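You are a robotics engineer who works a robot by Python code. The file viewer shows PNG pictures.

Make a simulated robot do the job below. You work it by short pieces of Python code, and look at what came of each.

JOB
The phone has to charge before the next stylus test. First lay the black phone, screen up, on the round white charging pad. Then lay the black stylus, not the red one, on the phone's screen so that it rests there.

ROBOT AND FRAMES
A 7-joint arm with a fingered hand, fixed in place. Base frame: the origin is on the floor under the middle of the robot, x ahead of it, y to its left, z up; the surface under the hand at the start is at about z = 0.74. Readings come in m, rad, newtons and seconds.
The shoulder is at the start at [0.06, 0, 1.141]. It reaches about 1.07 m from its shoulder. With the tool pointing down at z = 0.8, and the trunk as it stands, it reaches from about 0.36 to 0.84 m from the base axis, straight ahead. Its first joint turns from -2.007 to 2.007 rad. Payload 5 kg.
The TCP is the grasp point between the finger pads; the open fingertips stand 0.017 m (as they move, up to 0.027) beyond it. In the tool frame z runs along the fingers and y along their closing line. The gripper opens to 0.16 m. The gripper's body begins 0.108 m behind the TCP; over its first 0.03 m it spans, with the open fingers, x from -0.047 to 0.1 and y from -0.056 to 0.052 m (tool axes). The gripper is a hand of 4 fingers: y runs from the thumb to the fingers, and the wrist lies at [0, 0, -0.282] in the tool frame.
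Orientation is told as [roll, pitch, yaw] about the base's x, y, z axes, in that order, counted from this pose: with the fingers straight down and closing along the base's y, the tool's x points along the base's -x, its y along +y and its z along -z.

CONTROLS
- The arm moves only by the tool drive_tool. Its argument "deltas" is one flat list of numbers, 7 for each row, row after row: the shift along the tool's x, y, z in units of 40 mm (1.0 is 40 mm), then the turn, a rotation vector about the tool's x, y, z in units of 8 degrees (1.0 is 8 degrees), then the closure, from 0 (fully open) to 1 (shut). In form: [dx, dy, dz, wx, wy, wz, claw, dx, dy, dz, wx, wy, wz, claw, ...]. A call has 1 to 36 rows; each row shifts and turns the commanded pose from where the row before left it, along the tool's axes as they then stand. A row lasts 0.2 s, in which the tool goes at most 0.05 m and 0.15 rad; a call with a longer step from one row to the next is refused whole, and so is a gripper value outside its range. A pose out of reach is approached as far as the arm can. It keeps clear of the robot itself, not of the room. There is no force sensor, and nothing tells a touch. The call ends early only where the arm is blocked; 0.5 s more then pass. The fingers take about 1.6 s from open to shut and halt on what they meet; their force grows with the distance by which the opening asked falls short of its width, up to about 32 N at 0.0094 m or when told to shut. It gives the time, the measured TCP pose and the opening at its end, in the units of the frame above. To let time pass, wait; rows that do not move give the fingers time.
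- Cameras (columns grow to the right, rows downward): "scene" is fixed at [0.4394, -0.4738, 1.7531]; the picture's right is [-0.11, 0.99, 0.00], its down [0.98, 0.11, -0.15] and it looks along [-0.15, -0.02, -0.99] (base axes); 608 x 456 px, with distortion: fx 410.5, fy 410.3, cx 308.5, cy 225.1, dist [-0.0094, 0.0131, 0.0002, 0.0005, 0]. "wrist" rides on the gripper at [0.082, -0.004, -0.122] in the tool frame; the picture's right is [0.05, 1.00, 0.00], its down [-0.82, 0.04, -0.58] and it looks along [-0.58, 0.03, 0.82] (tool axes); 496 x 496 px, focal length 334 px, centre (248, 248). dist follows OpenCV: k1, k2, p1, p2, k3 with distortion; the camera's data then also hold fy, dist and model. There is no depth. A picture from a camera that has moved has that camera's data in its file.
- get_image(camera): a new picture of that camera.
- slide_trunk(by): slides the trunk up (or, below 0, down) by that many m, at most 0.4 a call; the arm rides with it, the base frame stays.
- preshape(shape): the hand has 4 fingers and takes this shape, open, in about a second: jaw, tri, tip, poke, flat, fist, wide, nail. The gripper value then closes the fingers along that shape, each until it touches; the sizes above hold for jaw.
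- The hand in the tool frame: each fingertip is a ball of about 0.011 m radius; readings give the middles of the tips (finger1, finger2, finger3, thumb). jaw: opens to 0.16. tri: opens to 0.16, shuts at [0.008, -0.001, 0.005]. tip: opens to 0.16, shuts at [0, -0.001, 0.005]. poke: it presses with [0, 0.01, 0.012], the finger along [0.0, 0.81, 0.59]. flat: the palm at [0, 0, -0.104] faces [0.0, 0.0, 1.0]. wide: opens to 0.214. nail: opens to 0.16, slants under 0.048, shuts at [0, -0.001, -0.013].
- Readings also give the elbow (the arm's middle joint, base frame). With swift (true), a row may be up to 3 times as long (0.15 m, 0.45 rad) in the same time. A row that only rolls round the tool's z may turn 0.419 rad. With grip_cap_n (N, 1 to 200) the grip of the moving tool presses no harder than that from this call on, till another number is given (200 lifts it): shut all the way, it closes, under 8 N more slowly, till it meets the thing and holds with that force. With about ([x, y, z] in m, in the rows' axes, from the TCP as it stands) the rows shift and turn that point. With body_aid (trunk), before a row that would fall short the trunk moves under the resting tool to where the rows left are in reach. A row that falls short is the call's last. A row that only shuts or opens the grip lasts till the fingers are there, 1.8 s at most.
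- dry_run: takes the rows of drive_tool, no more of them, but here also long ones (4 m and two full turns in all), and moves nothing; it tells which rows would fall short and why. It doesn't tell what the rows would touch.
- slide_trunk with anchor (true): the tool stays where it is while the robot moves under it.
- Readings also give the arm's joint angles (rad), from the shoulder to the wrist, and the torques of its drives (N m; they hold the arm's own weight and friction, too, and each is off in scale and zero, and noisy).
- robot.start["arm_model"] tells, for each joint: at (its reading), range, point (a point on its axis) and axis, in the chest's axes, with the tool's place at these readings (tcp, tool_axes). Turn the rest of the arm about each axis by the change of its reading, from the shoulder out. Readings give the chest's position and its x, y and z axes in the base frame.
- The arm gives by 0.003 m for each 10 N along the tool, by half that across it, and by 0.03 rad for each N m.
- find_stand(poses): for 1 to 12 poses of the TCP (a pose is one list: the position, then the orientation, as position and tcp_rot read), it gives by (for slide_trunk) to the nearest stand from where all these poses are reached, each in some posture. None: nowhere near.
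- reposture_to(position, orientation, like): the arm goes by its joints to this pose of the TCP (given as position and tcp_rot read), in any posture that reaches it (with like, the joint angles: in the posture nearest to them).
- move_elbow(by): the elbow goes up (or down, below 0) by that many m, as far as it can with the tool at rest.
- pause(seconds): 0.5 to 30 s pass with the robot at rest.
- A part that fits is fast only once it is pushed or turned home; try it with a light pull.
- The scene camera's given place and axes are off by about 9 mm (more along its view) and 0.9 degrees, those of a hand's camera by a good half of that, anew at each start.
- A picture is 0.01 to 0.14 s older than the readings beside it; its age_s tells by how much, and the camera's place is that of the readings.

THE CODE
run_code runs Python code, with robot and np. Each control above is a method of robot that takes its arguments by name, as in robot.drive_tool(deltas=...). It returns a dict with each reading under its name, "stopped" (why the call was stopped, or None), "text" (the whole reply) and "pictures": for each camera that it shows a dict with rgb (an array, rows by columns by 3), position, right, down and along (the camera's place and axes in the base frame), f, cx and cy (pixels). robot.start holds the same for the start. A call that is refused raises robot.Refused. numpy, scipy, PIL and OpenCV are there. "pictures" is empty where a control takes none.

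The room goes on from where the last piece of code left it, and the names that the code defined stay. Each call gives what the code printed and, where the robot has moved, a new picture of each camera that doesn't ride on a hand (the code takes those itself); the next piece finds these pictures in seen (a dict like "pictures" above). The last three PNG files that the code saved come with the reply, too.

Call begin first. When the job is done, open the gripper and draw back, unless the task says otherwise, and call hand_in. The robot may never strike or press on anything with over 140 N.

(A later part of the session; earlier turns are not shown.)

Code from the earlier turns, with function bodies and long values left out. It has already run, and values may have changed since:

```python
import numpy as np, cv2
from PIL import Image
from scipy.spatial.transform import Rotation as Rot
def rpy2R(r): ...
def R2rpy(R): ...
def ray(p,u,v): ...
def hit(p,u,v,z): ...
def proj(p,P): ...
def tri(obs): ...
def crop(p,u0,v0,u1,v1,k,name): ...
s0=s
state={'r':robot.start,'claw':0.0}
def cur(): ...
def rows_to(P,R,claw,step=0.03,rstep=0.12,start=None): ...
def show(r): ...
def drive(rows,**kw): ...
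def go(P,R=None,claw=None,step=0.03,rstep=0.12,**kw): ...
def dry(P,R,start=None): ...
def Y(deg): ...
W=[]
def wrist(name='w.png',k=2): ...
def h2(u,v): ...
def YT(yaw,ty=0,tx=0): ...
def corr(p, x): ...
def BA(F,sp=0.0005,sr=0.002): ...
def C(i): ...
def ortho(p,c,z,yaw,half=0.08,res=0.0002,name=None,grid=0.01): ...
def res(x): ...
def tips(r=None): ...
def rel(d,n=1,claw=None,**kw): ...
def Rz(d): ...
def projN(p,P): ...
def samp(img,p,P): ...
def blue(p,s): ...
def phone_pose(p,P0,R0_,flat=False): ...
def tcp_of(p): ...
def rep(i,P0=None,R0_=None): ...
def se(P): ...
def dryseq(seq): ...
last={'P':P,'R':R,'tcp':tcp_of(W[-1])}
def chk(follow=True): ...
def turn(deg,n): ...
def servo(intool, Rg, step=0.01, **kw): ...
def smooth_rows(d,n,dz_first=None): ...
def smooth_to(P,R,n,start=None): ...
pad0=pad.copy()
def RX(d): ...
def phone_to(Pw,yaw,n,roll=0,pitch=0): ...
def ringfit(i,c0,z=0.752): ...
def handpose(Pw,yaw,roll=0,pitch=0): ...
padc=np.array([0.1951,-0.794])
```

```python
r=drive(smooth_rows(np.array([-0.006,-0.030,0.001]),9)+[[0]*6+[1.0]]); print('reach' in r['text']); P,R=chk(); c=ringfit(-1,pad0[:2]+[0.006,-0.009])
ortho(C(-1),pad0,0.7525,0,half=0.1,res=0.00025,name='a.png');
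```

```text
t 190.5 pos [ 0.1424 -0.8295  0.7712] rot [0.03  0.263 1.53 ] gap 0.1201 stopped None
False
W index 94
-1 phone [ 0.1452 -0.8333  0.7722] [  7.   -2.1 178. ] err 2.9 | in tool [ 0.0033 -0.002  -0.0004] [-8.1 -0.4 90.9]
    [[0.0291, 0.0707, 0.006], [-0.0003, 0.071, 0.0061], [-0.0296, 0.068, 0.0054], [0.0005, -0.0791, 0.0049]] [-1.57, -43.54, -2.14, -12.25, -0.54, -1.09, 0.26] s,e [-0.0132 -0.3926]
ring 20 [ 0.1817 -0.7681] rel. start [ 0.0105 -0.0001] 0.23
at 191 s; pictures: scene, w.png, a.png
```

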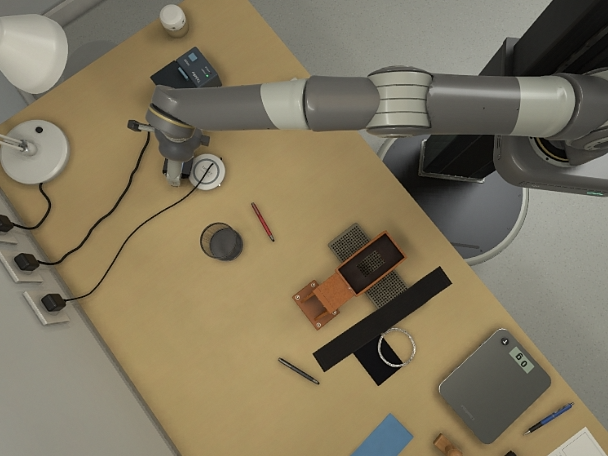

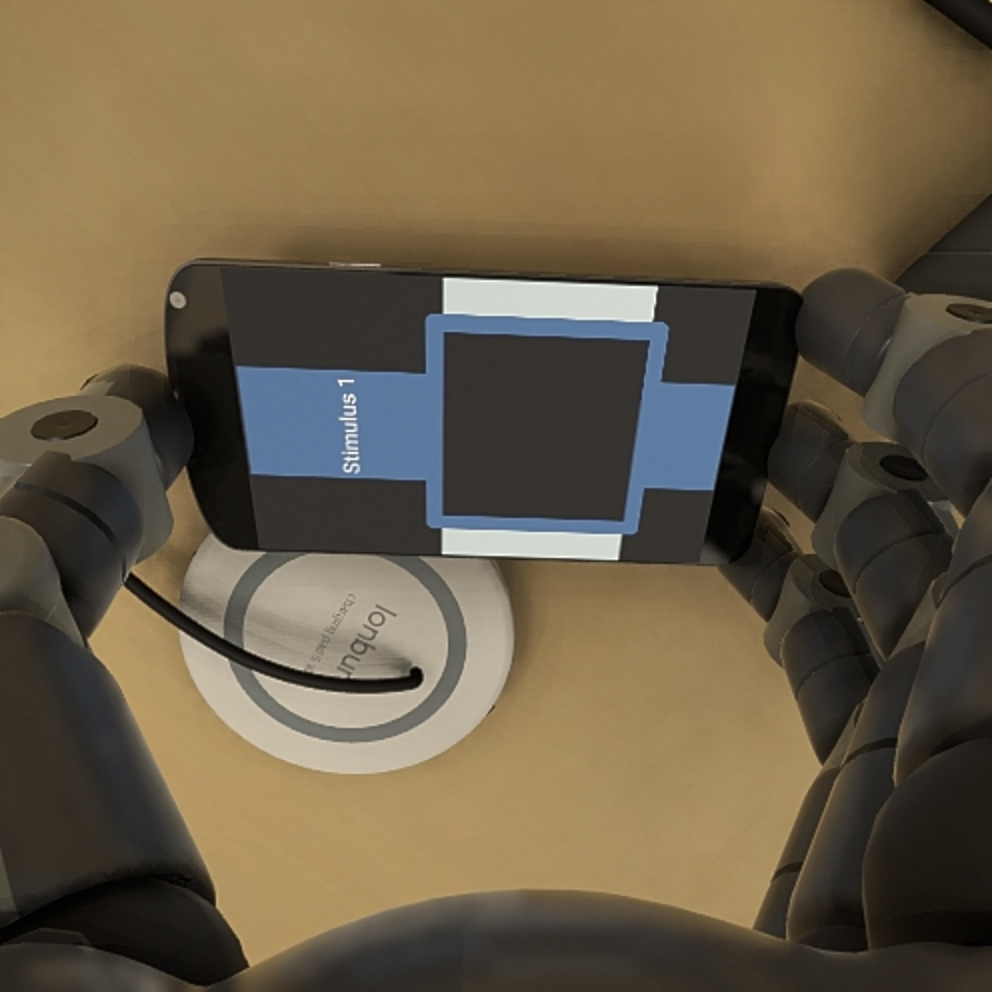

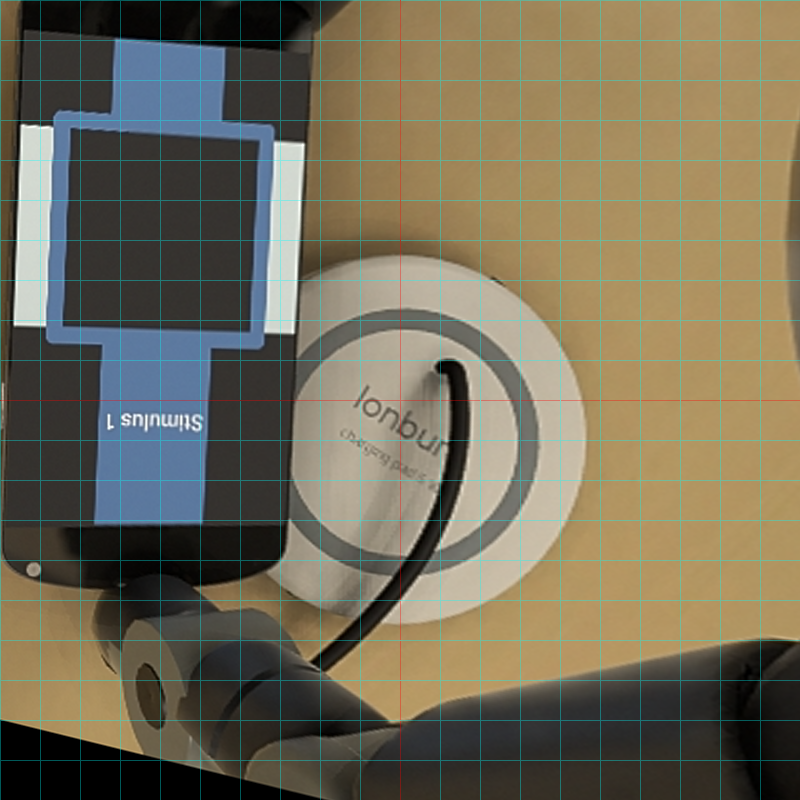

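```python
padc=np.array([0.1812,-0.7695])
r=drive(smooth_rows(np.array([0,0.004,0.032]),6)); P,R=chk()
u=np.array([np.cos(np.radians(63)),np.sin(np.radians(63))]); v=np.array([u[1],-u[0]])
tp,tR=tcp_of(W[-1]); it=tR.T@(last['P']-tp); iR=tR.T@last['R']
dryseq([handpose([0.165,-0.77,0.805],200,3),handpose([*(padc+0.03*u-0.05*v),0.80],243),handpose([*(padc+0.009*u+0.004*v),0.79],243,0,-4.4),handpose([*(padc+0.009*u+0.004*v),0.765],243,0,-4.4)])
phone_to([0.160,-0.77,0.803],195,9,roll=3); P,R=chk()
phone_to([*(padc+0.009*u-0.06*v),0.795],243,11); P,R=chk(); c=ringfit(-1,padc)
ortho(C(-1),padc,0.7525,0,half=0.1,res=0.00025,name='a.png');
```

```text
t 194.6 pos [ 0.1415 -0.8261  0.8038] rot [0.03  0.263 1.53 ] gap 0.1201 stopped None
W index 95
-1 phone [ 0.1439 -0.8292  0.8043] [  7.  -2. 178.] err 2.9 | in tool [ 0.0033 -0.002  -0.0004] [-8.1 -0.3 90.9]
    [[0.0291, 0.0707, 0.006], [-0.0003, 0.071, 0.0061], [-0.0296, 0.068, 0.0054], [0.0005, -0.0791, 0.0049]] [-1.45, -41.9, -2.92, -12.48, -0.67, -0.9, 0.19] s,e [-0.0112 -0.3888]
5 every row is in reach
fingertips at the last pose, as now bent (base frame): [[0.179, -0.841, 0.767], [0.153, -0.827, 0.763], [0.128, -0.811, 0.759], [0.222, -0.695, 0.754]]
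t 196.7 pos [ 0.1556 -0.7683  0.8019] rot [0.001 0.192 1.818] gap 0.1201 stopped None
W index 96
-1 phone [ 0.159  -0.7682  0.8027] [   2.8   -0.4 -165. ] err 2.9 | in tool [ 0.0034 -0.002  -0.0004] [-8.2 -0.3 90.9]
    [[0.0291, 0.0707, 0.006], [-0.0003, 0.071, 0.0061], [-0.0296, 0.068, 0.0054], [0.0005, -0.0791, 0.0049]] [-1.4, -40.31, -1.22, -11.51, -0.25, -0.72, 0.32] s,e [ 0.0427 -0.3565]
t 199.4 pos [ 0.1298 -0.7377  0.7949] rot [-0.007  0.151  2.661] gap 0.1201 stopped None
W index 97
-1 phone [ 0.1326 -0.7357  0.7952] [   0.3    0.  -116.6] err 2.9 | in tool [ 0.0034 -0.002  -0.0003] [-8.3 -0.3 90.9]
    [[0.0291, 0.0707, 0.006], [-0.0003, 0.071, 0.0061], [-0.0296, 0.068, 0.0054], [0.0005, -0.0791, 0.0049]] [-1.23, -39.16, 1.46, -11.64, -0.23, -0.43, 0.2] s,e [ 0.047  -0.3148]
ring 11 [ 0.1785 -0.7656] rel. start [0.0073 0.0024] 0.74
at 199 s; pictures: scene, w.png, a.png
```

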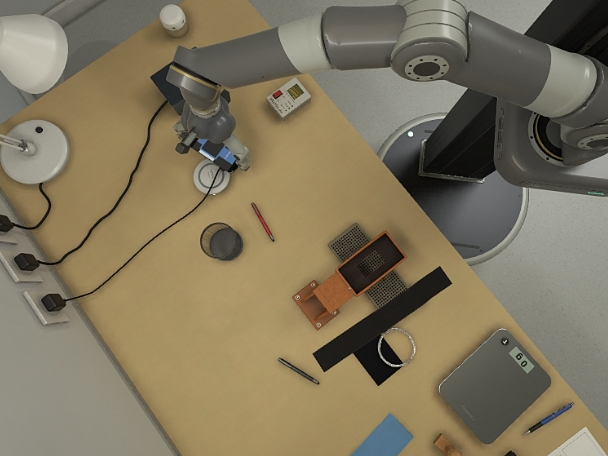

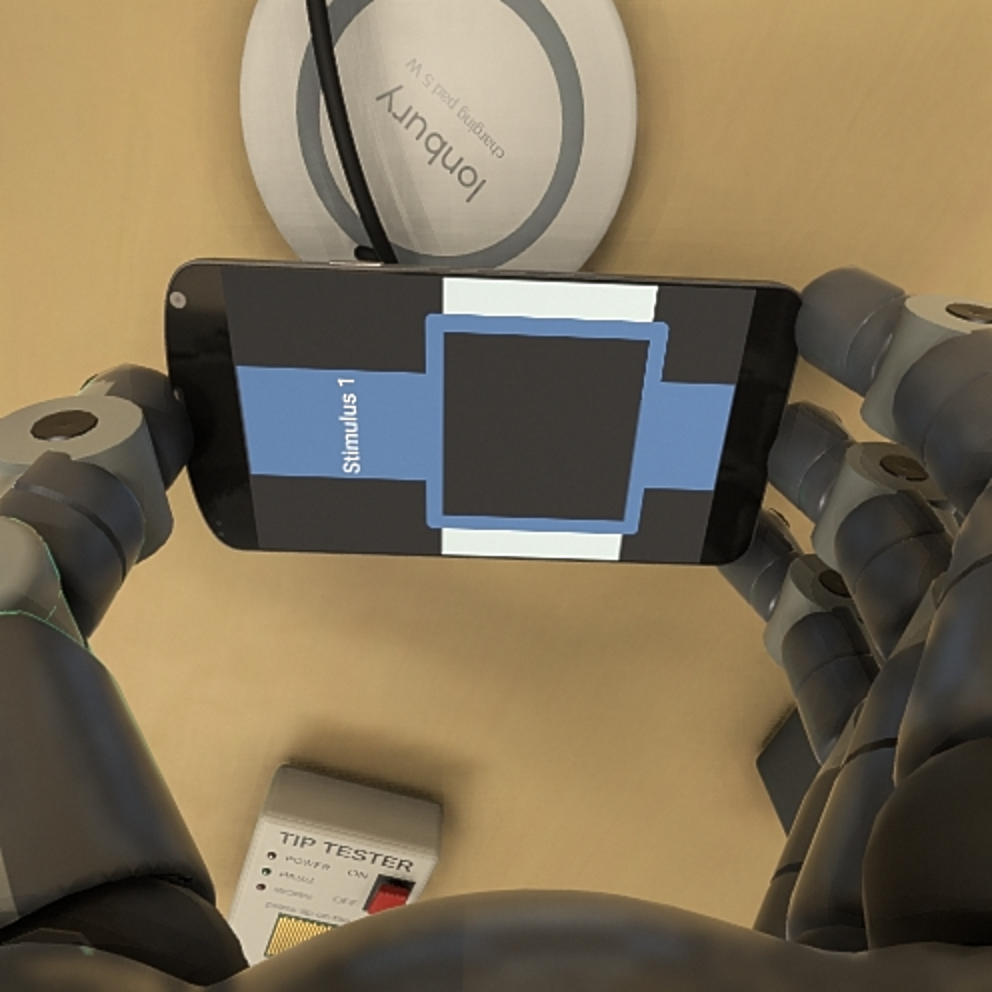

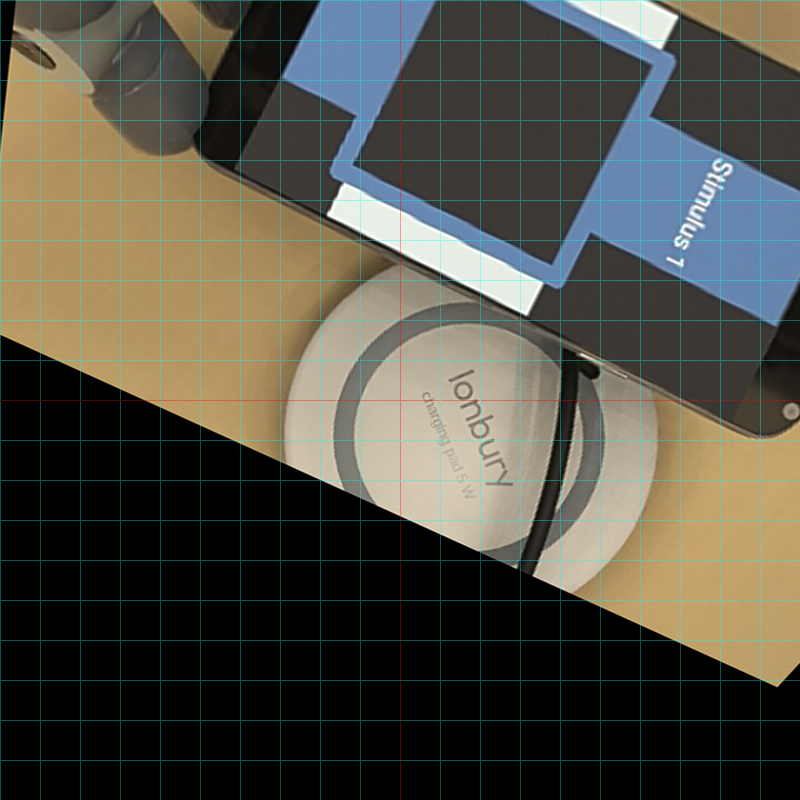

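```python
sA=seen['scene']
phone_to([0.115,-0.715,0.795],243,6); P,R=chk()
sB=robot.get_image(camera='scene')['pictures']['scene']
r=robot.pause(seconds=1.5); state['r']=r; show(r)
sC=robot.get_image(camera='scene')['pictures']['scene']; wrist()
a=np.hstack([x['rgb'][135:215,170:250] for x in (s0,sA,sB,sC)])
Image.fromarray(a).resize((a.shape[1]*6,a.shape[0]*6),Image.BICUBIC).save('b.png')
Image.fromarray(np.hstack([ortho(C(i),pad0,0.7525,0,half=0.08) for i in (-2,-1)])).save('a.png')
```

```text
t 200.9 pos [ 0.1101 -0.7158  0.7943] rot [-0.006  0.14   2.653] gap 0.1201 stopped None
W index 98
-1 phone [ 0.1155 -0.7127  0.7948] [  -0.4    0.1 -117.1] err 2.9 | in tool [ 0.0034 -0.002  -0.0003] [-8.3 -0.3 90.9]
    [[0.0291, 0.0707, 0.006], [-0.0003, 0.071, 0.0061], [-0.0296, 0.068, 0.0054], [0.0005, -0.0791, 0.0049]] [-1.62, -39.29, 1.29, -11.57, -0.19, -0.45, 0.19] s,e [ 0.0512 -0.2865]
t 202.4 pos [ 0.1103 -0.716   0.7944] rot [-0.008  0.14   2.653] gap 0.1201 stopped None
W index 99
at 202 s; pictures: scene, w.png, b.png, a.png
```

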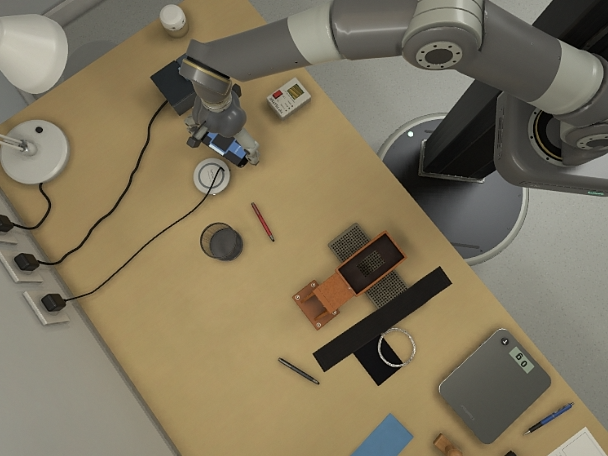

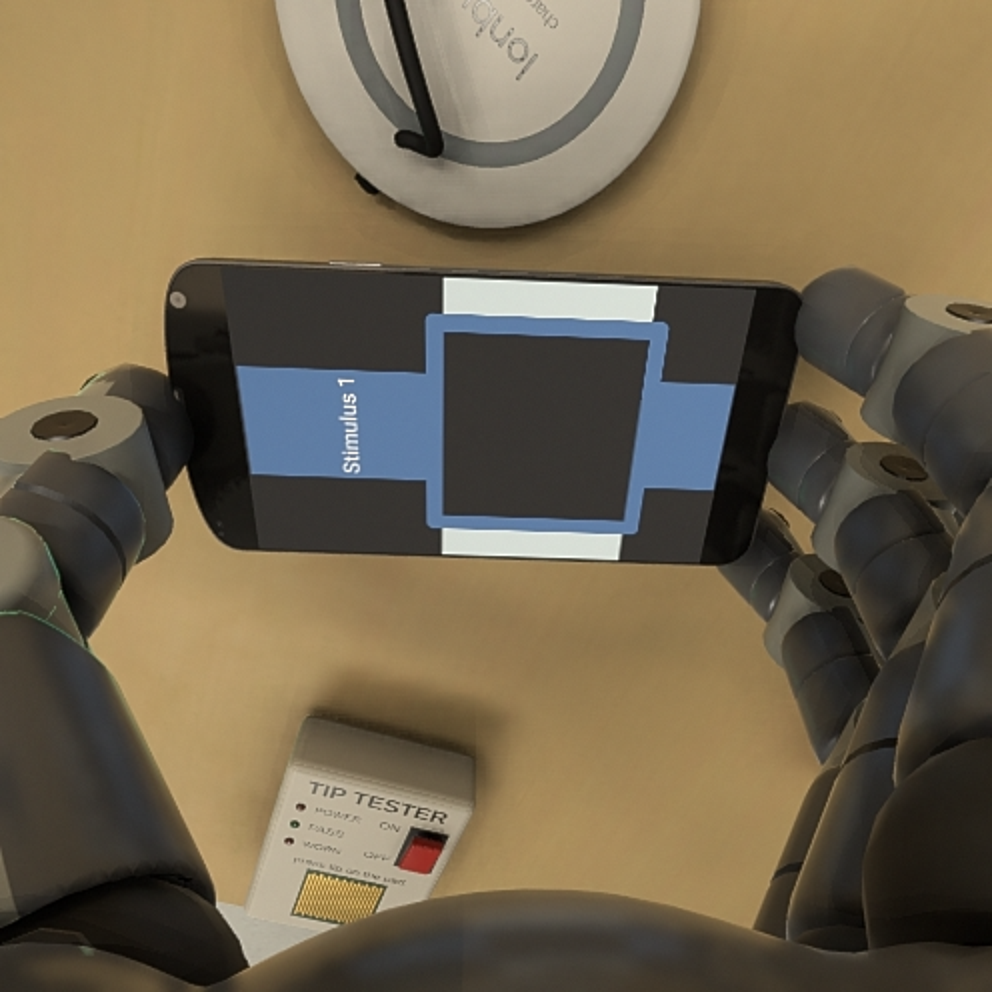

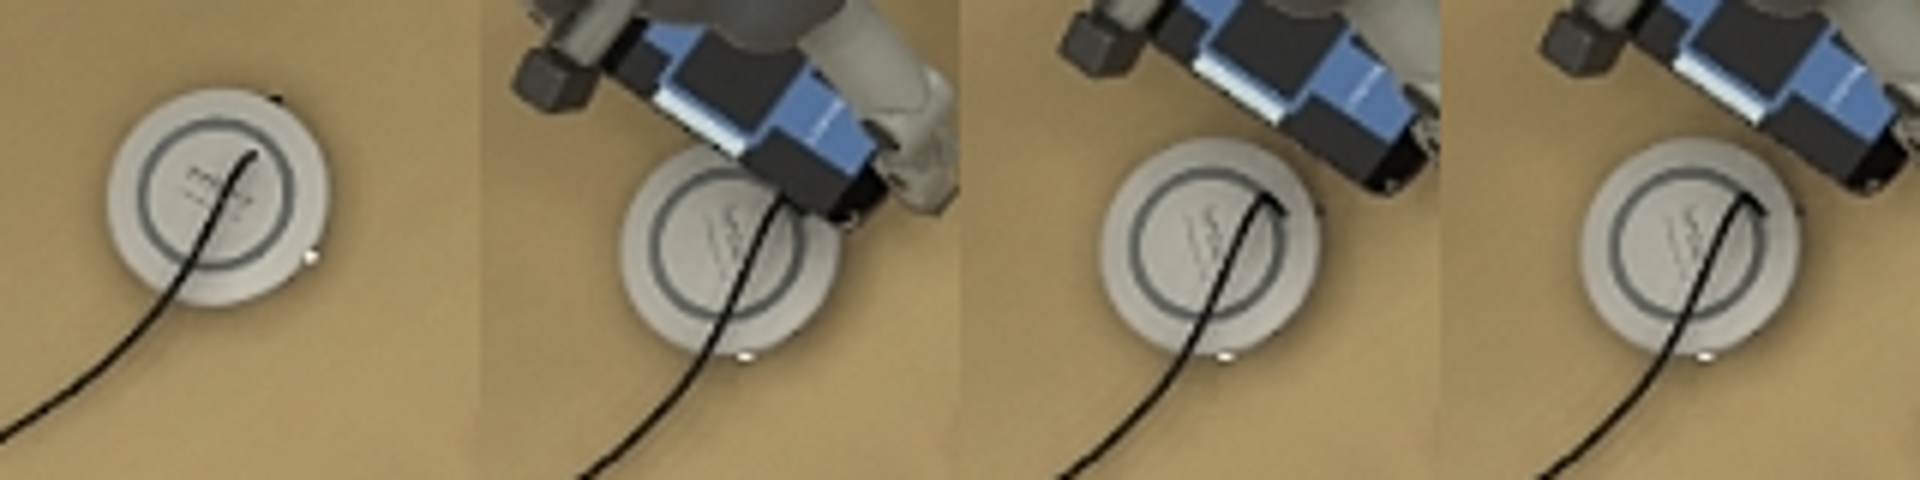

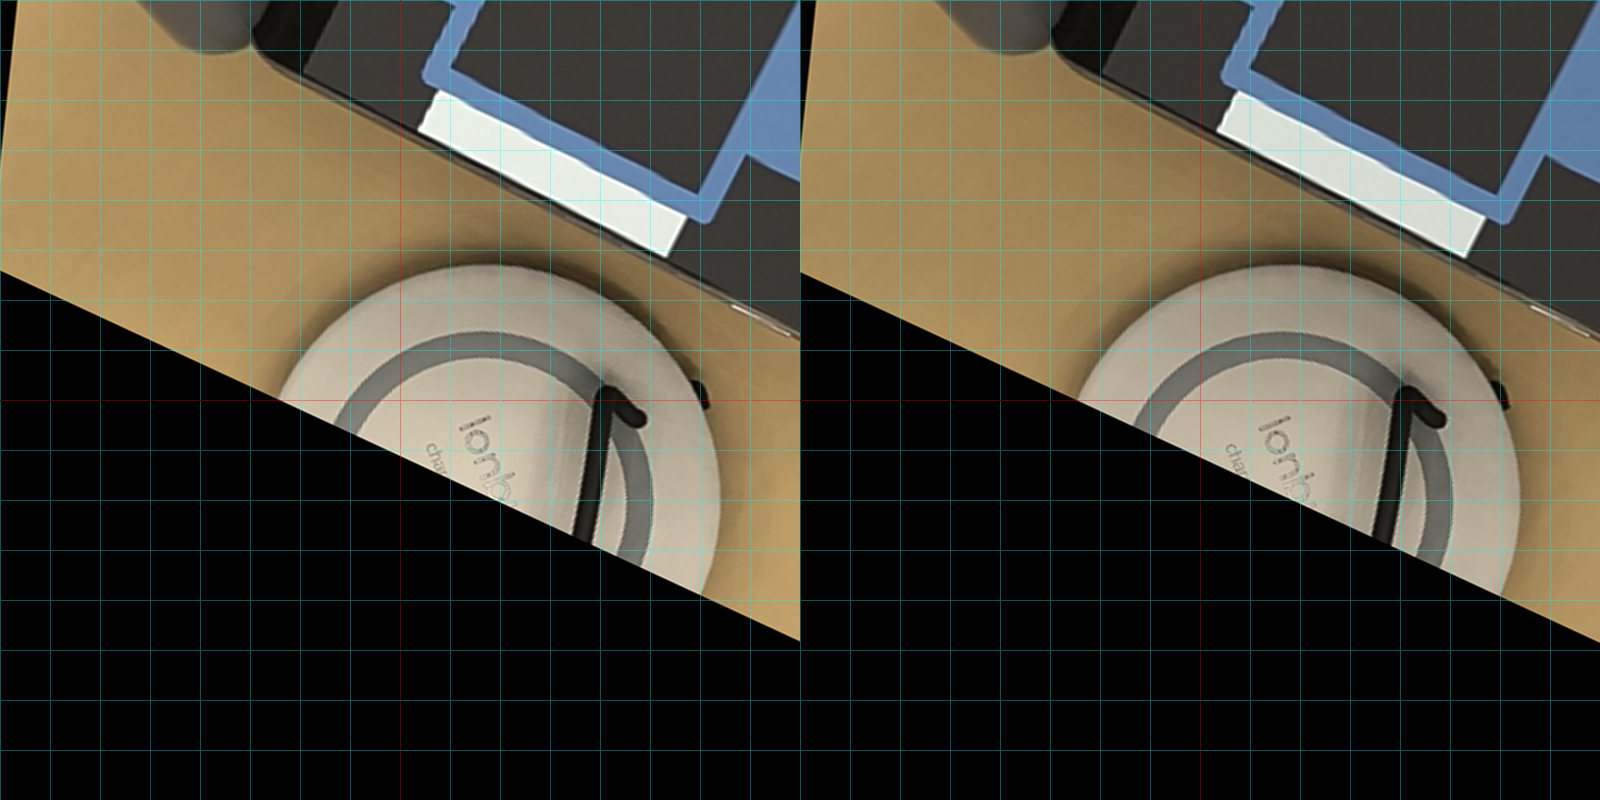

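```python
padc=pad0[:2]+[0.0195,0.0175]
phone_to([0.135,-0.76,0.805],215,8); P,R=chk()
phone_to([0.178,-0.815,0.805],172,10,roll=4); P,R=chk(); c=ringfit(-1,padc)
sD=robot.get_image(camera='scene')['pictures']['scene']
Image.fromarray(np.hstack([ortho(C(i),padc,0.7525,0,half=0.1,res=0.00025) for i in (97,-1)])).save('a.png')
```

```text
t 204.3 pos [ 0.1299 -0.7621  0.8045] rot [-0.004  0.146  2.167] gap 0.1201 stopped None
W index 100
-1 phone [ 0.1355 -0.761   0.804 ] [   0.2   -0.1 -144.9] err 2.9 | in tool [ 0.0034 -0.002  -0.0003] [-8.3 -0.3 90.9]
    [[0.0291, 0.0707, 0.006], [-0.0003, 0.071, 0.0061], [-0.0296, 0.068, 0.0054], [0.0005, -0.0791, 0.0049]] [-1.44, -40.64, -0.14, -11.72, -0.26, -0.68, 0.1] s,e [ 0.0312 -0.3347]
t 206.8 pos [ 0.1763 -0.8138  0.8047] rot [-0.009  0.215  1.411] gap 0.1201 stopped None
W index 101
-1 phone [ 0.1782 -0.817   0.8053] [  3.9   0.1 171.9] err 2.9 | in tool [ 0.0034 -0.002  -0.0003] [-8.4 -0.4 90.9]
    [[0.0291, 0.0707, 0.006], [-0.0003, 0.071, 0.0061], [-0.0296, 0.068, 0.0054], [0.0005, -0.0791, 0.0049]] [-1.4, -42.55, -2.68, -11.64, -0.61, -1.02, 0.12] s,e [ 0.0216 -0.4045]
ring 31 [ 0.1911 -0.7491] rel. start [0.0199 0.0189] 1.56
at 207 s; pictures: scene, w.png, a.png
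```

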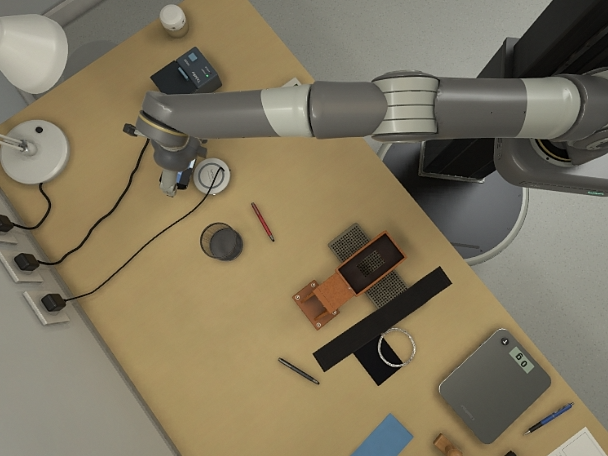

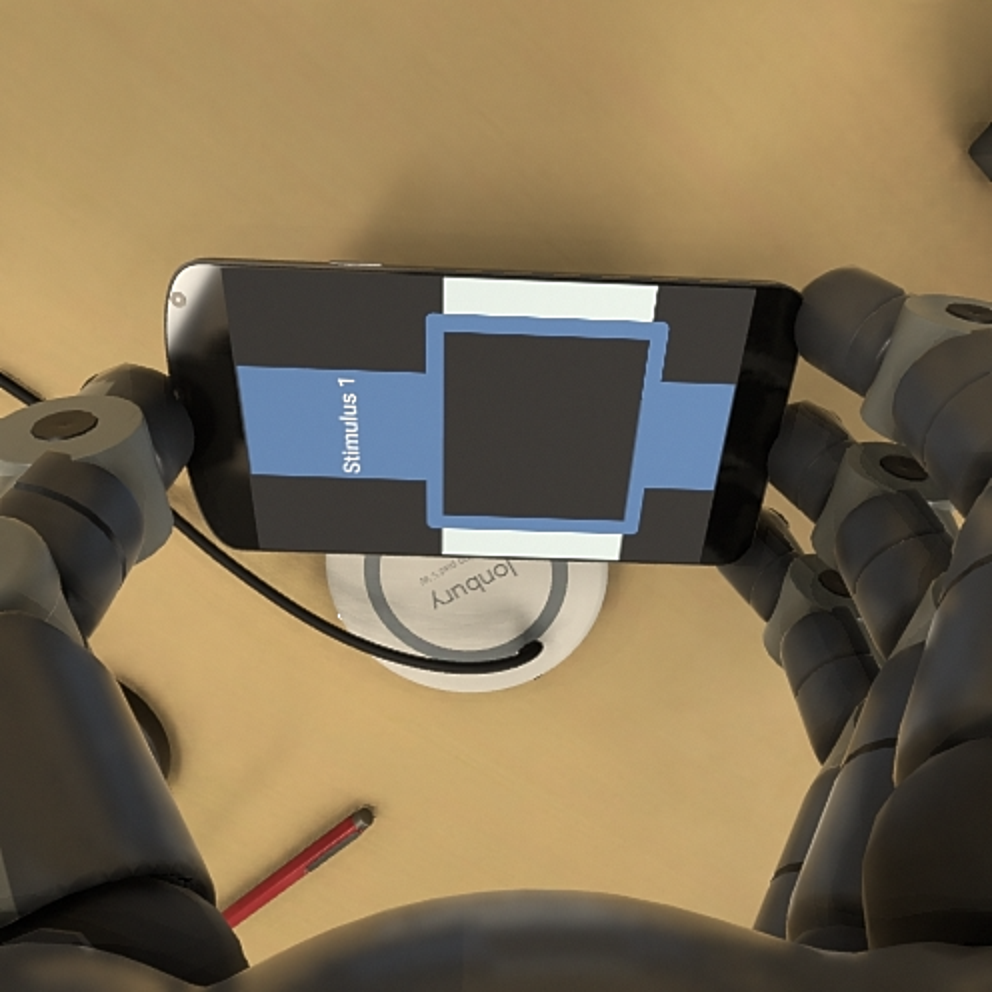

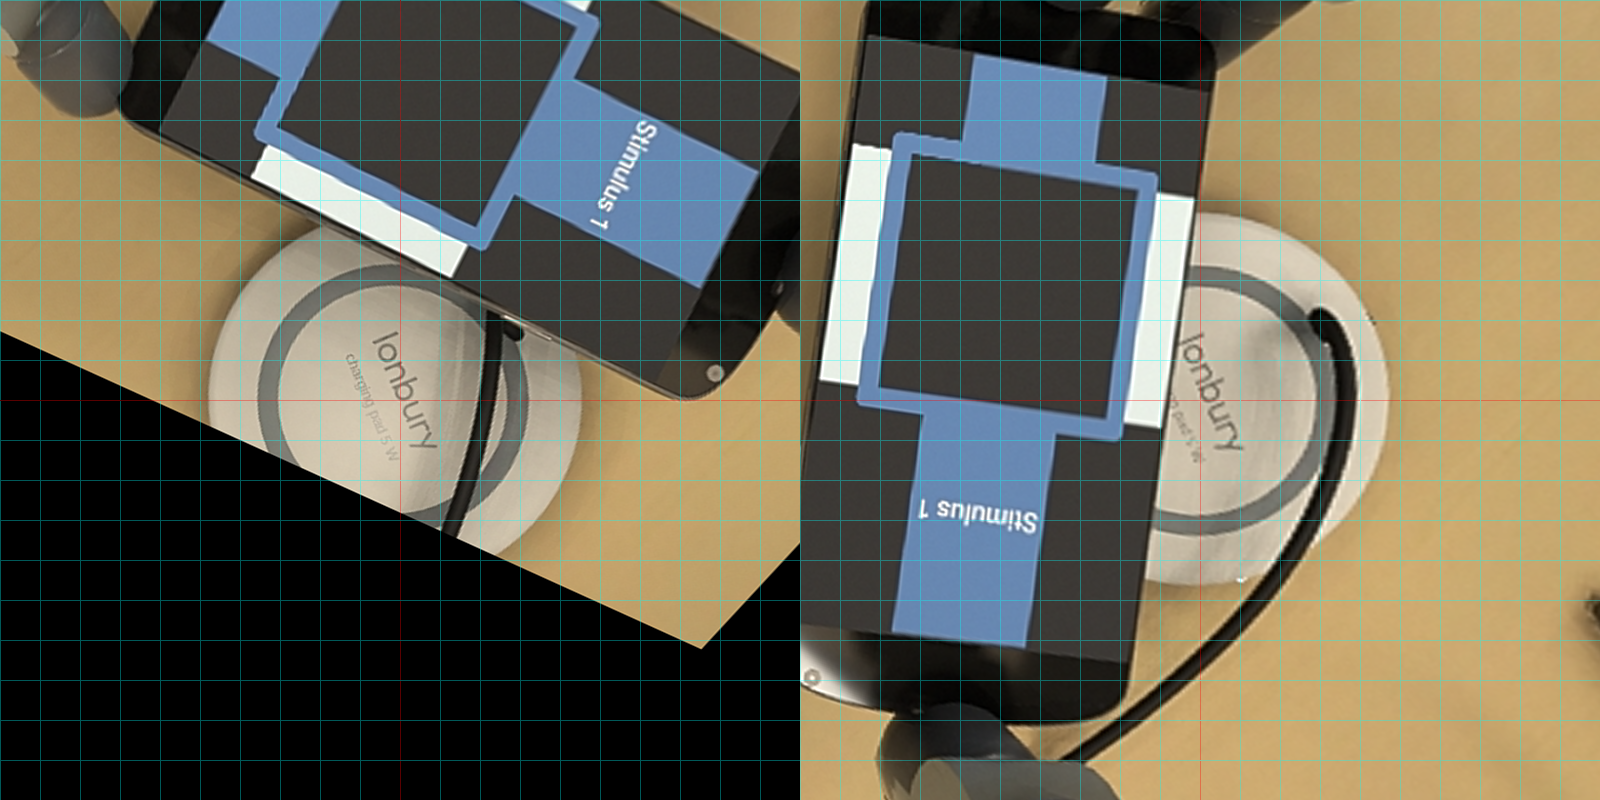

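```python
padc=np.array([0.1907,-0.7503])
tg=padc+0.007*v-0.001*u; print(tg)
phone_to([*tg,0.803],243,13,pitch=2); P,R=chk()
phone_to([*tg,0.776],243,7,pitch=3); P,R=chk()
ortho(C(-1),padc,0.7525,0,half=0.1,res=0.00025,name='a.png');
```

```text
[ 0.1965 -0.7544]
Traceback (most recent call last):
  File "code62", line 4, in <module>
    phone_to([*tg,0.803],243,13,pitch=2); P,R=chk()
    ~~~~~~~~^^^^^^^^^^^^^^^^^^^^^^^^^^^^
  File "code48", line 5, in phone_to
    r=drive(smooth_to(np.array(Pw)-Rn@it,Rn,n,(tp,tR))+[[0]*6+[state['claw']]])
  File "code3", line 19, in drive
    r=robot.drive_tool(deltas=[float(x) for row in rows[i:i+36] for x in row],**kw); state['r']=r
Refused: row 6 steps farther than a row can; nothing moved
at 207 s; pictures: scene
```

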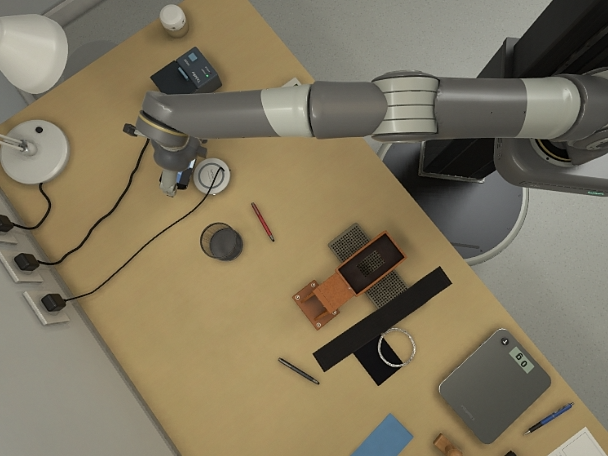

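```python
phone_to([*tg,0.803],243,19,pitch=2); P,R=chk()
phone_to([*tg,0.776],243,7,pitch=3); P,R=chk()
ortho(C(-1),padc,0.7525,0,half=0.1,res=0.00025,name='a.png');
```

```text
t 210.8 pos [ 0.1906 -0.7544  0.8032] rot [-0.045  0.147  2.641] gap 0.1201 stopped None
W index 102
-1 phone [ 0.197 -0.754  0.803] [   0.1    2.  -117.4] err 2.8 | in tool [ 0.0034 -0.0019 -0.0003] [-8.5 -0.4 91. ]
    [[0.0291, 0.0707, 0.006], [-0.0003, 0.071, 0.0061], [-0.0296, 0.068, 0.0054], [0.0005, -0.0791, 0.0049]] [-1.87, -41.26, 0.81, -12.94, -0.15, -0.34, 0.28] s,e [ 0.0795 -0.3733]
t 212.7 pos [ 0.19   -0.7559  0.7763] rot [-0.067  0.142  2.649] gap 0.1201 stopped None
W index 103
-1 phone [ 0.1956 -0.7531  0.7767] [  -0.3    3.2 -116.7] err 2.8 | in tool [ 0.0035 -0.0019 -0.0003] [-8.6 -0.4 91. ]
    [[0.0291, 0.0707, 0.006], [-0.0003, 0.071, 0.0061], [-0.0296, 0.068, 0.0054], [0.0005, -0.0791, 0.0049]] [-1.17, -41.76, 0.68, -11.74, -0.18, -0.37, 0.18] s,e [ 0.0792 -0.3717]
at 213 s; pictures: scene, w.png, a.png
```

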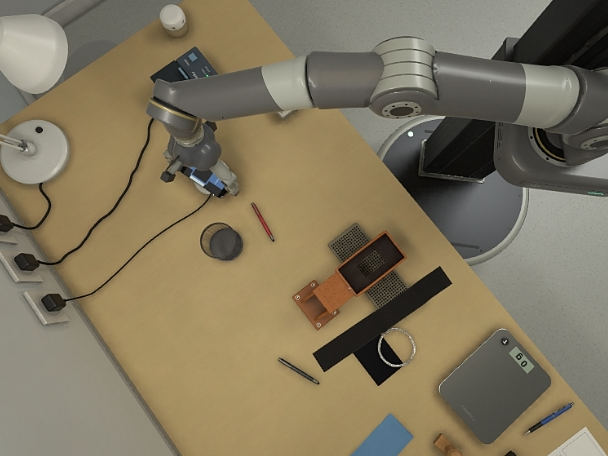

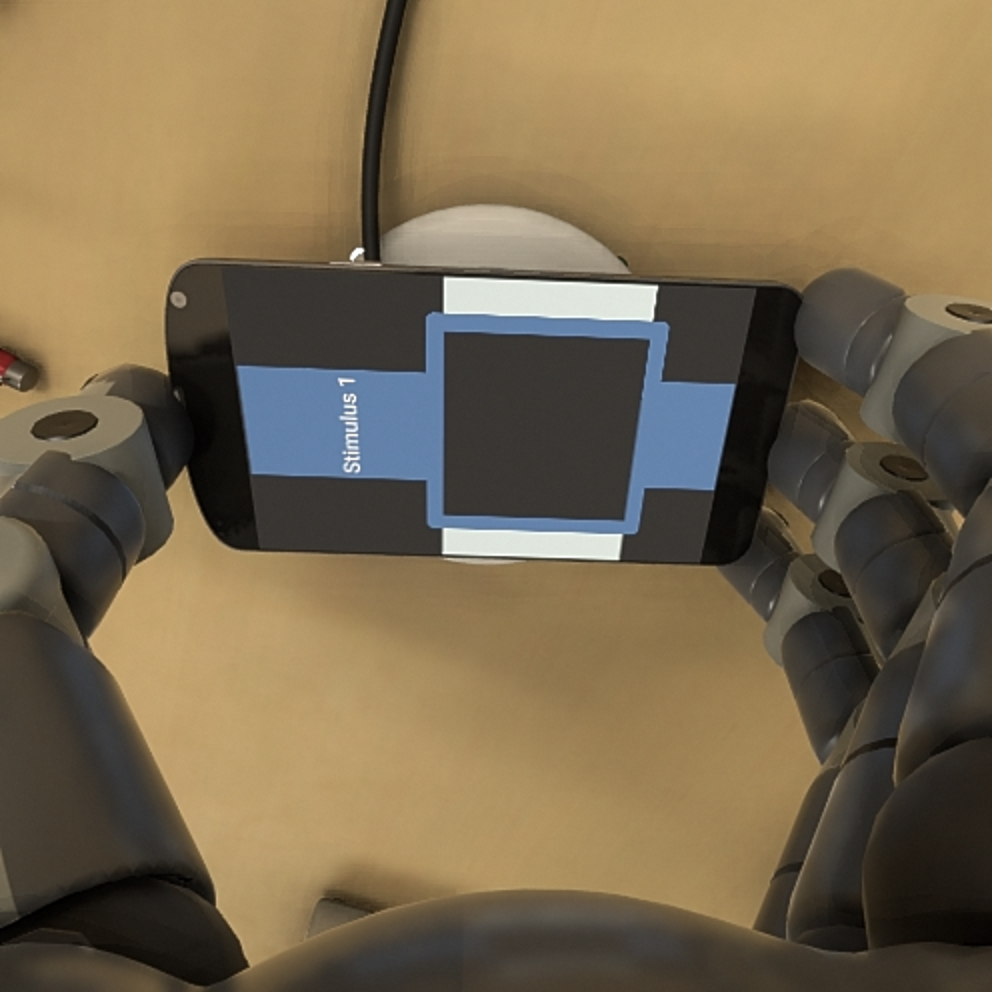

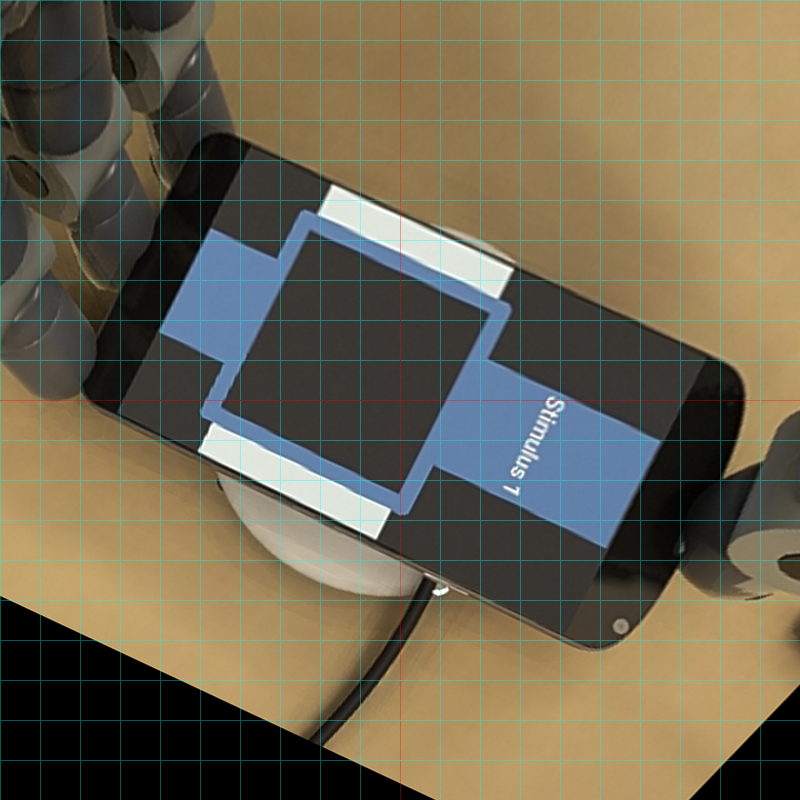

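```python
r=drive(smooth_rows(np.array([0,0,-0.007]),5)+[[0]*6+[1.0]]); P,R=chk()
r=drive(smooth_rows(np.array([0,0,-0.003]),3)+[[0]*6+[1.0]]); P,R=chk()
r=drive(smooth_rows(np.array([0,0,-0.0025]),3)+[[0]*6+[1.0]]); P,R=chk(); print(tips())
ortho(C(-1),padc,0.7525,0,half=0.1,res=0.00025,name='a.png');
```

```text
t 214.1 pos [ 0.191  -0.7545  0.7699] rot [-0.065  0.142  2.649] gap 0.1201 stopped None
W index 104
-1 phone [ 0.1966 -0.7535  0.7697] [  -0.5    3.1 -116.7] err 2.8 | in tool [ 0.0035 -0.0019 -0.0003] [-8.7 -0.4 91. ]
    [[0.0291, 0.0707, 0.006], [-0.0003, 0.071, 0.0061], [-0.0296, 0.068, 0.0054], [0.0005, -0.0791, 0.0049]] [-1.58, -42.05, 0.98, -11.37, -0.01, -0.35, 0.26] s,e [ 0.0796 -0.3728]
t 215.2 pos [ 0.1896 -0.7566  0.7669] rot [-0.063  0.142  2.649] gap 0.12 stopped None
W index 105
-1 phone [ 0.1958 -0.7527  0.7673] [  -0.5    3.1 -116.8] err 2.8 | in tool [ 0.0035 -0.0019 -0.0003] [-8.8 -0.4 91. ]
    [[0.0291, 0.0707, 0.006], [-0.0003, 0.071, 0.0061], [-0.0296, 0.068, 0.0054], [0.0005, -0.0791, 0.0049]] [-1.69, -41.04, 0.09, -10.9, -0.09, -0.5, 0.28] s,e [ 0.0796 -0.3715]
t 216.2 pos [ 0.1898 -0.7551  0.7666] rot [-0.057  0.14   2.653] gap 0.12 stopped None
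W index 106
-1 phone [ 0.1953 -0.7535  0.7676] [  -0.9    2.8 -116.6] err 2.8 | in tool [ 0.0035 -0.0019 -0.0004] [-8.9 -0.5 91. ]
    [[0.0291, 0.0707, 0.006], [-0.0003, 0.071, 0.0061], [-0.0296, 0.068, 0.0054], [0.0005, -0.0791, 0.0049]] [-1.48, -38.93, 0.12, -9.44, -0.23, -0.26, 0.36] s,e [ 0.0787 -0.3718]
[[ 0.1835 -0.8313  0.7607]
 [ 0.1577 -0.8179  0.7565]
 [ 0.1333 -0.8016  0.7533]
 [ 0.2275 -0.6854  0.7663]]
at 216 s; pictures: scene, w.png, a.png
```

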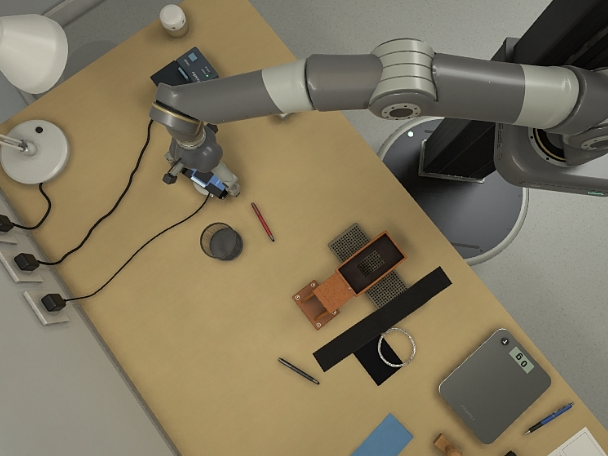

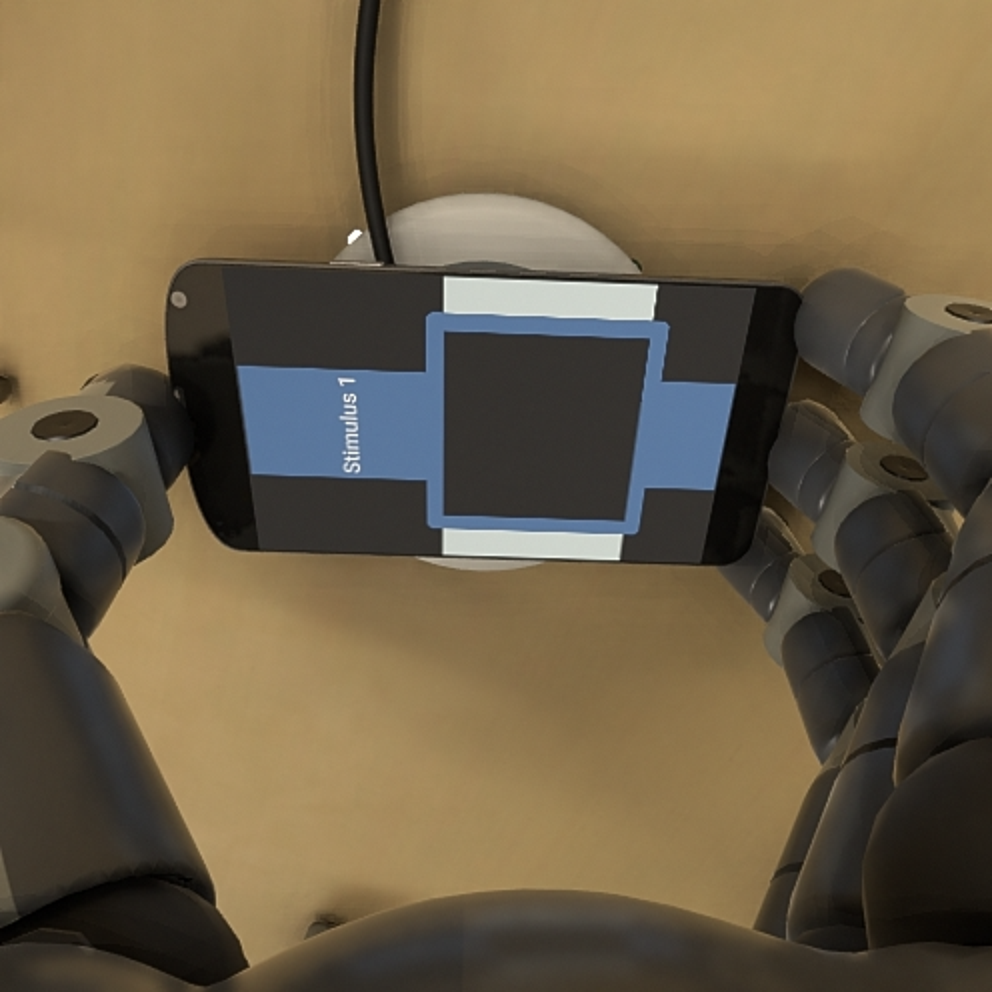

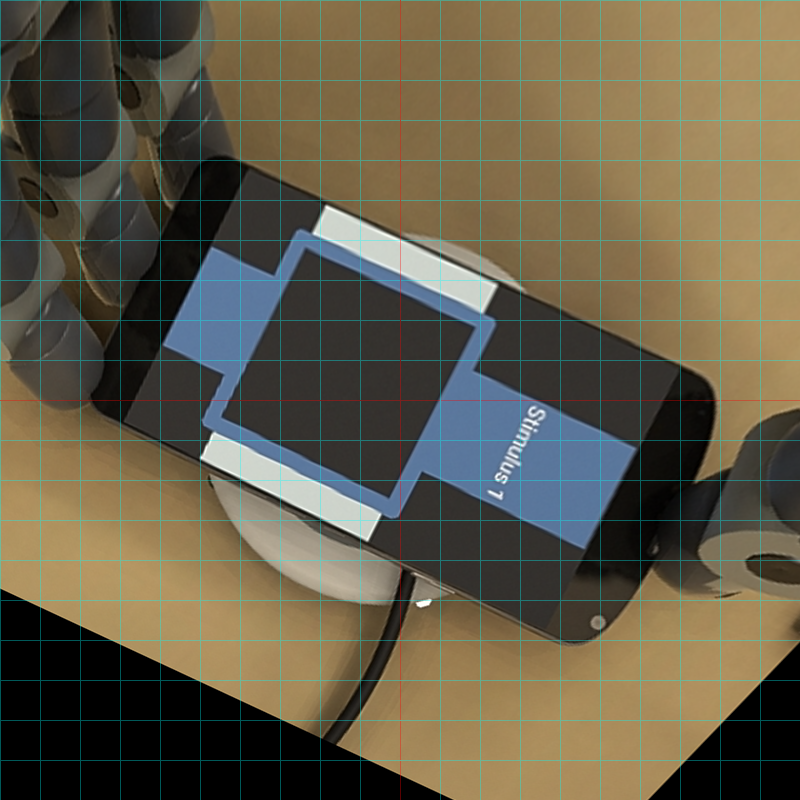

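```python
def rot_about_phone(axis,deg,dz,n=4):
    tp,tR=tcp_of(W[-1]); a=last['R'][:,axis]; Q=Rot.from_rotvec(a*np.radians(deg)).as_matrix()
    Pn=last['P']+Q@(tp-last['P'])+[0,0,dz]
    return drive(smooth_to(Pn,Q@tR,n,(tp,tR))+[[0]*6+[state['claw']]])
rot_about_phone(1,-2.6,0.0015); P,R=chk(); print(tips()[:,2])
r=drive(smooth_rows(np.array([0,0,-0.002]),2)+[[0]*6+[1.0]]*2); P,R=chk(); print(tips()[:,2])
```

```text
t 217.5 pos [ 0.1899 -0.7546  0.766 ] rot [-0.018  0.146  2.659] gap 0.12 stopped None
W index 107
-1 phone [ 0.1946 -0.7527  0.7659] [  -0.9    0.4 -116.6] err 2.8 | in tool [ 0.0035 -0.0019 -0.0004] [-9.1 -0.5 91. ]
    [[0.0291, 0.0707, 0.006], [-0.0003, 0.071, 0.0061], [-0.0296, 0.068, 0.0054], [0.0005, -0.0791, 0.0049]] [-1.17, -40.58, 0.37, -11.82, -0.22, -0.54, 0.17] s,e [ 0.0787 -0.3708]
[0.763  0.7587 0.7551 0.7626]
t 220.1 pos [ 0.1884 -0.7564  0.7641] rot [-0.018  0.148  2.659] gap 0.12 stopped None
W index 108
-1 phone [ 0.1955 -0.7538  0.7652] [  -1.6    0.4 -116.5] err 2.8 | in tool [ 0.0037 -0.0019 -0.0006] [-10.   -0.5  91.1]
    [[0.0291, 0.0707, 0.006], [-0.0003, 0.071, 0.0061], [-0.0296, 0.068, 0.0054], [0.0005, -0.0791, 0.0049]] [-1.69, -38.73, 0.36, -10.53, -0.34, -0.39, 0.21] s,e [ 0.0786 -0.3721]
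[0.7612 0.7568 0.7532 0.7607]
at 220 s; pictures: scene, w.png
```

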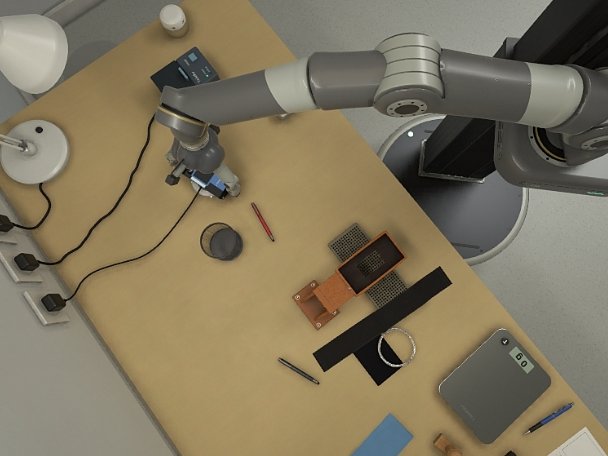

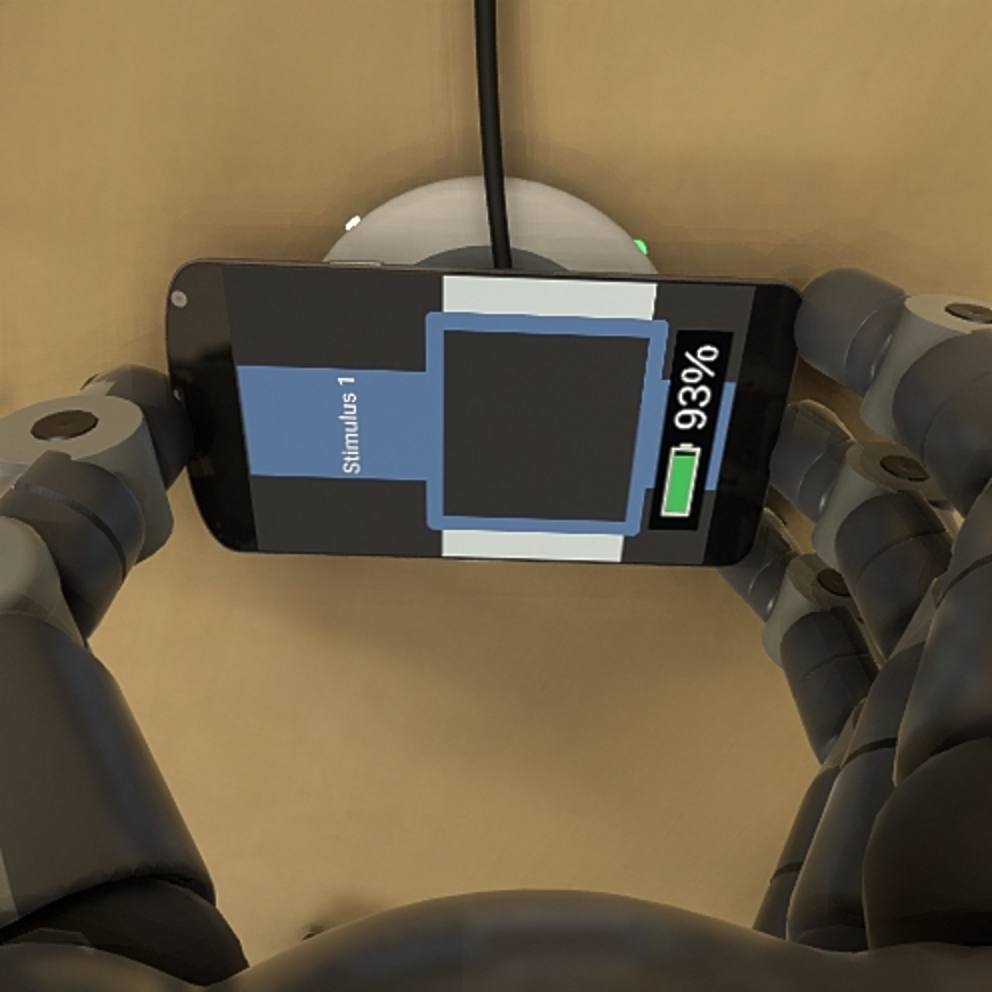

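```python
r=rel([0,0,0.001],n=1)
r=drive([[0]*6+[1.0]]*3,grip_cap_n=6); P,R=chk()
r=drive([[0]*6+[1.0]]*3,grip_cap_n=2); P,R=chk()
r=drive([[0]*6+[c] for c in [0.22,0.18,0.14,0.10]]); P,R=chk(False); print(tips()[:,2])
ortho(C(-1),padc,0.7525,0,half=0.1,res=0.00025,name='a.png');
```

```text
t 221.0 pos [ 0.1898 -0.7543  0.7648] rot [-0.018  0.148  2.659] gap 0.12 stopped None
t 222.0 pos [ 0.1897 -0.7543  0.7646] rot [-0.018  0.146  2.657] gap 0.1206 stopped None
W index 109
-1 phone [ 0.1947 -0.7525  0.7655] [  -1.3    0.4 -116.5] err 2.8 | in tool [ 0.0037 -0.0022 -0.0008] [-9.6 -0.5 91.2]
    [[0.0291, 0.0707, 0.006], [0.0002, 0.0723, 0.0065], [-0.0296, 0.068, 0.0054], [-0.0001, -0.079, 0.003]] [-1.9, -39.57, 0.66, -10.62, -0.25, -0.24, 0.21] s,e [ 0.079  -0.3706]
t 223.0 pos [ 0.1898 -0.7542  0.7647] rot [-0.018  0.146  2.659] gap 0.1221 stopped None
W index 110
-1 phone [ 0.1948 -0.7524  0.7653] [  -1.2    0.4 -116.4] err 2.8 | in tool [ 0.0038 -0.0022 -0.0008] [-9.6 -0.6 91.3]
    [[0.0307, 0.0721, 0.0061], [0.0002, 0.0723, 0.0065], [-0.0299, 0.069, 0.0059], [-0.0005, -0.0792, 0.0031]] [-1.65, -40.21, 0.68, -10.53, -0.11, -0.47, 0.22] s,e [ 0.0791 -0.3707]
t 226.8 pos [ 0.1898 -0.7542  0.7644] rot [-0.018  0.146  2.657] gap 0.1408 stopped None
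W index 111
-1 phone [ 0.2   -0.755  0.765] [  -2.6   -5.4 -116. ] err 3.0 | in tool [ 0.0095 -0.0023  0.0002] [-11.   -6.3  92.5]
    [[0.03, 0.0827, 0.006], [0.0007, 0.0815, 0.0062], [-0.0299, 0.0831, 0.0064], [-0.0002, -0.0845, 0.0038]] [-1.64, -40.55, 1.02, -11.27, -0.23, -0.52, 0.21] s,e [ 0.081  -0.3761]
[0.7614 0.7569 0.7522 0.7621]
at 227 s; pictures: scene, w.png, a.png
```

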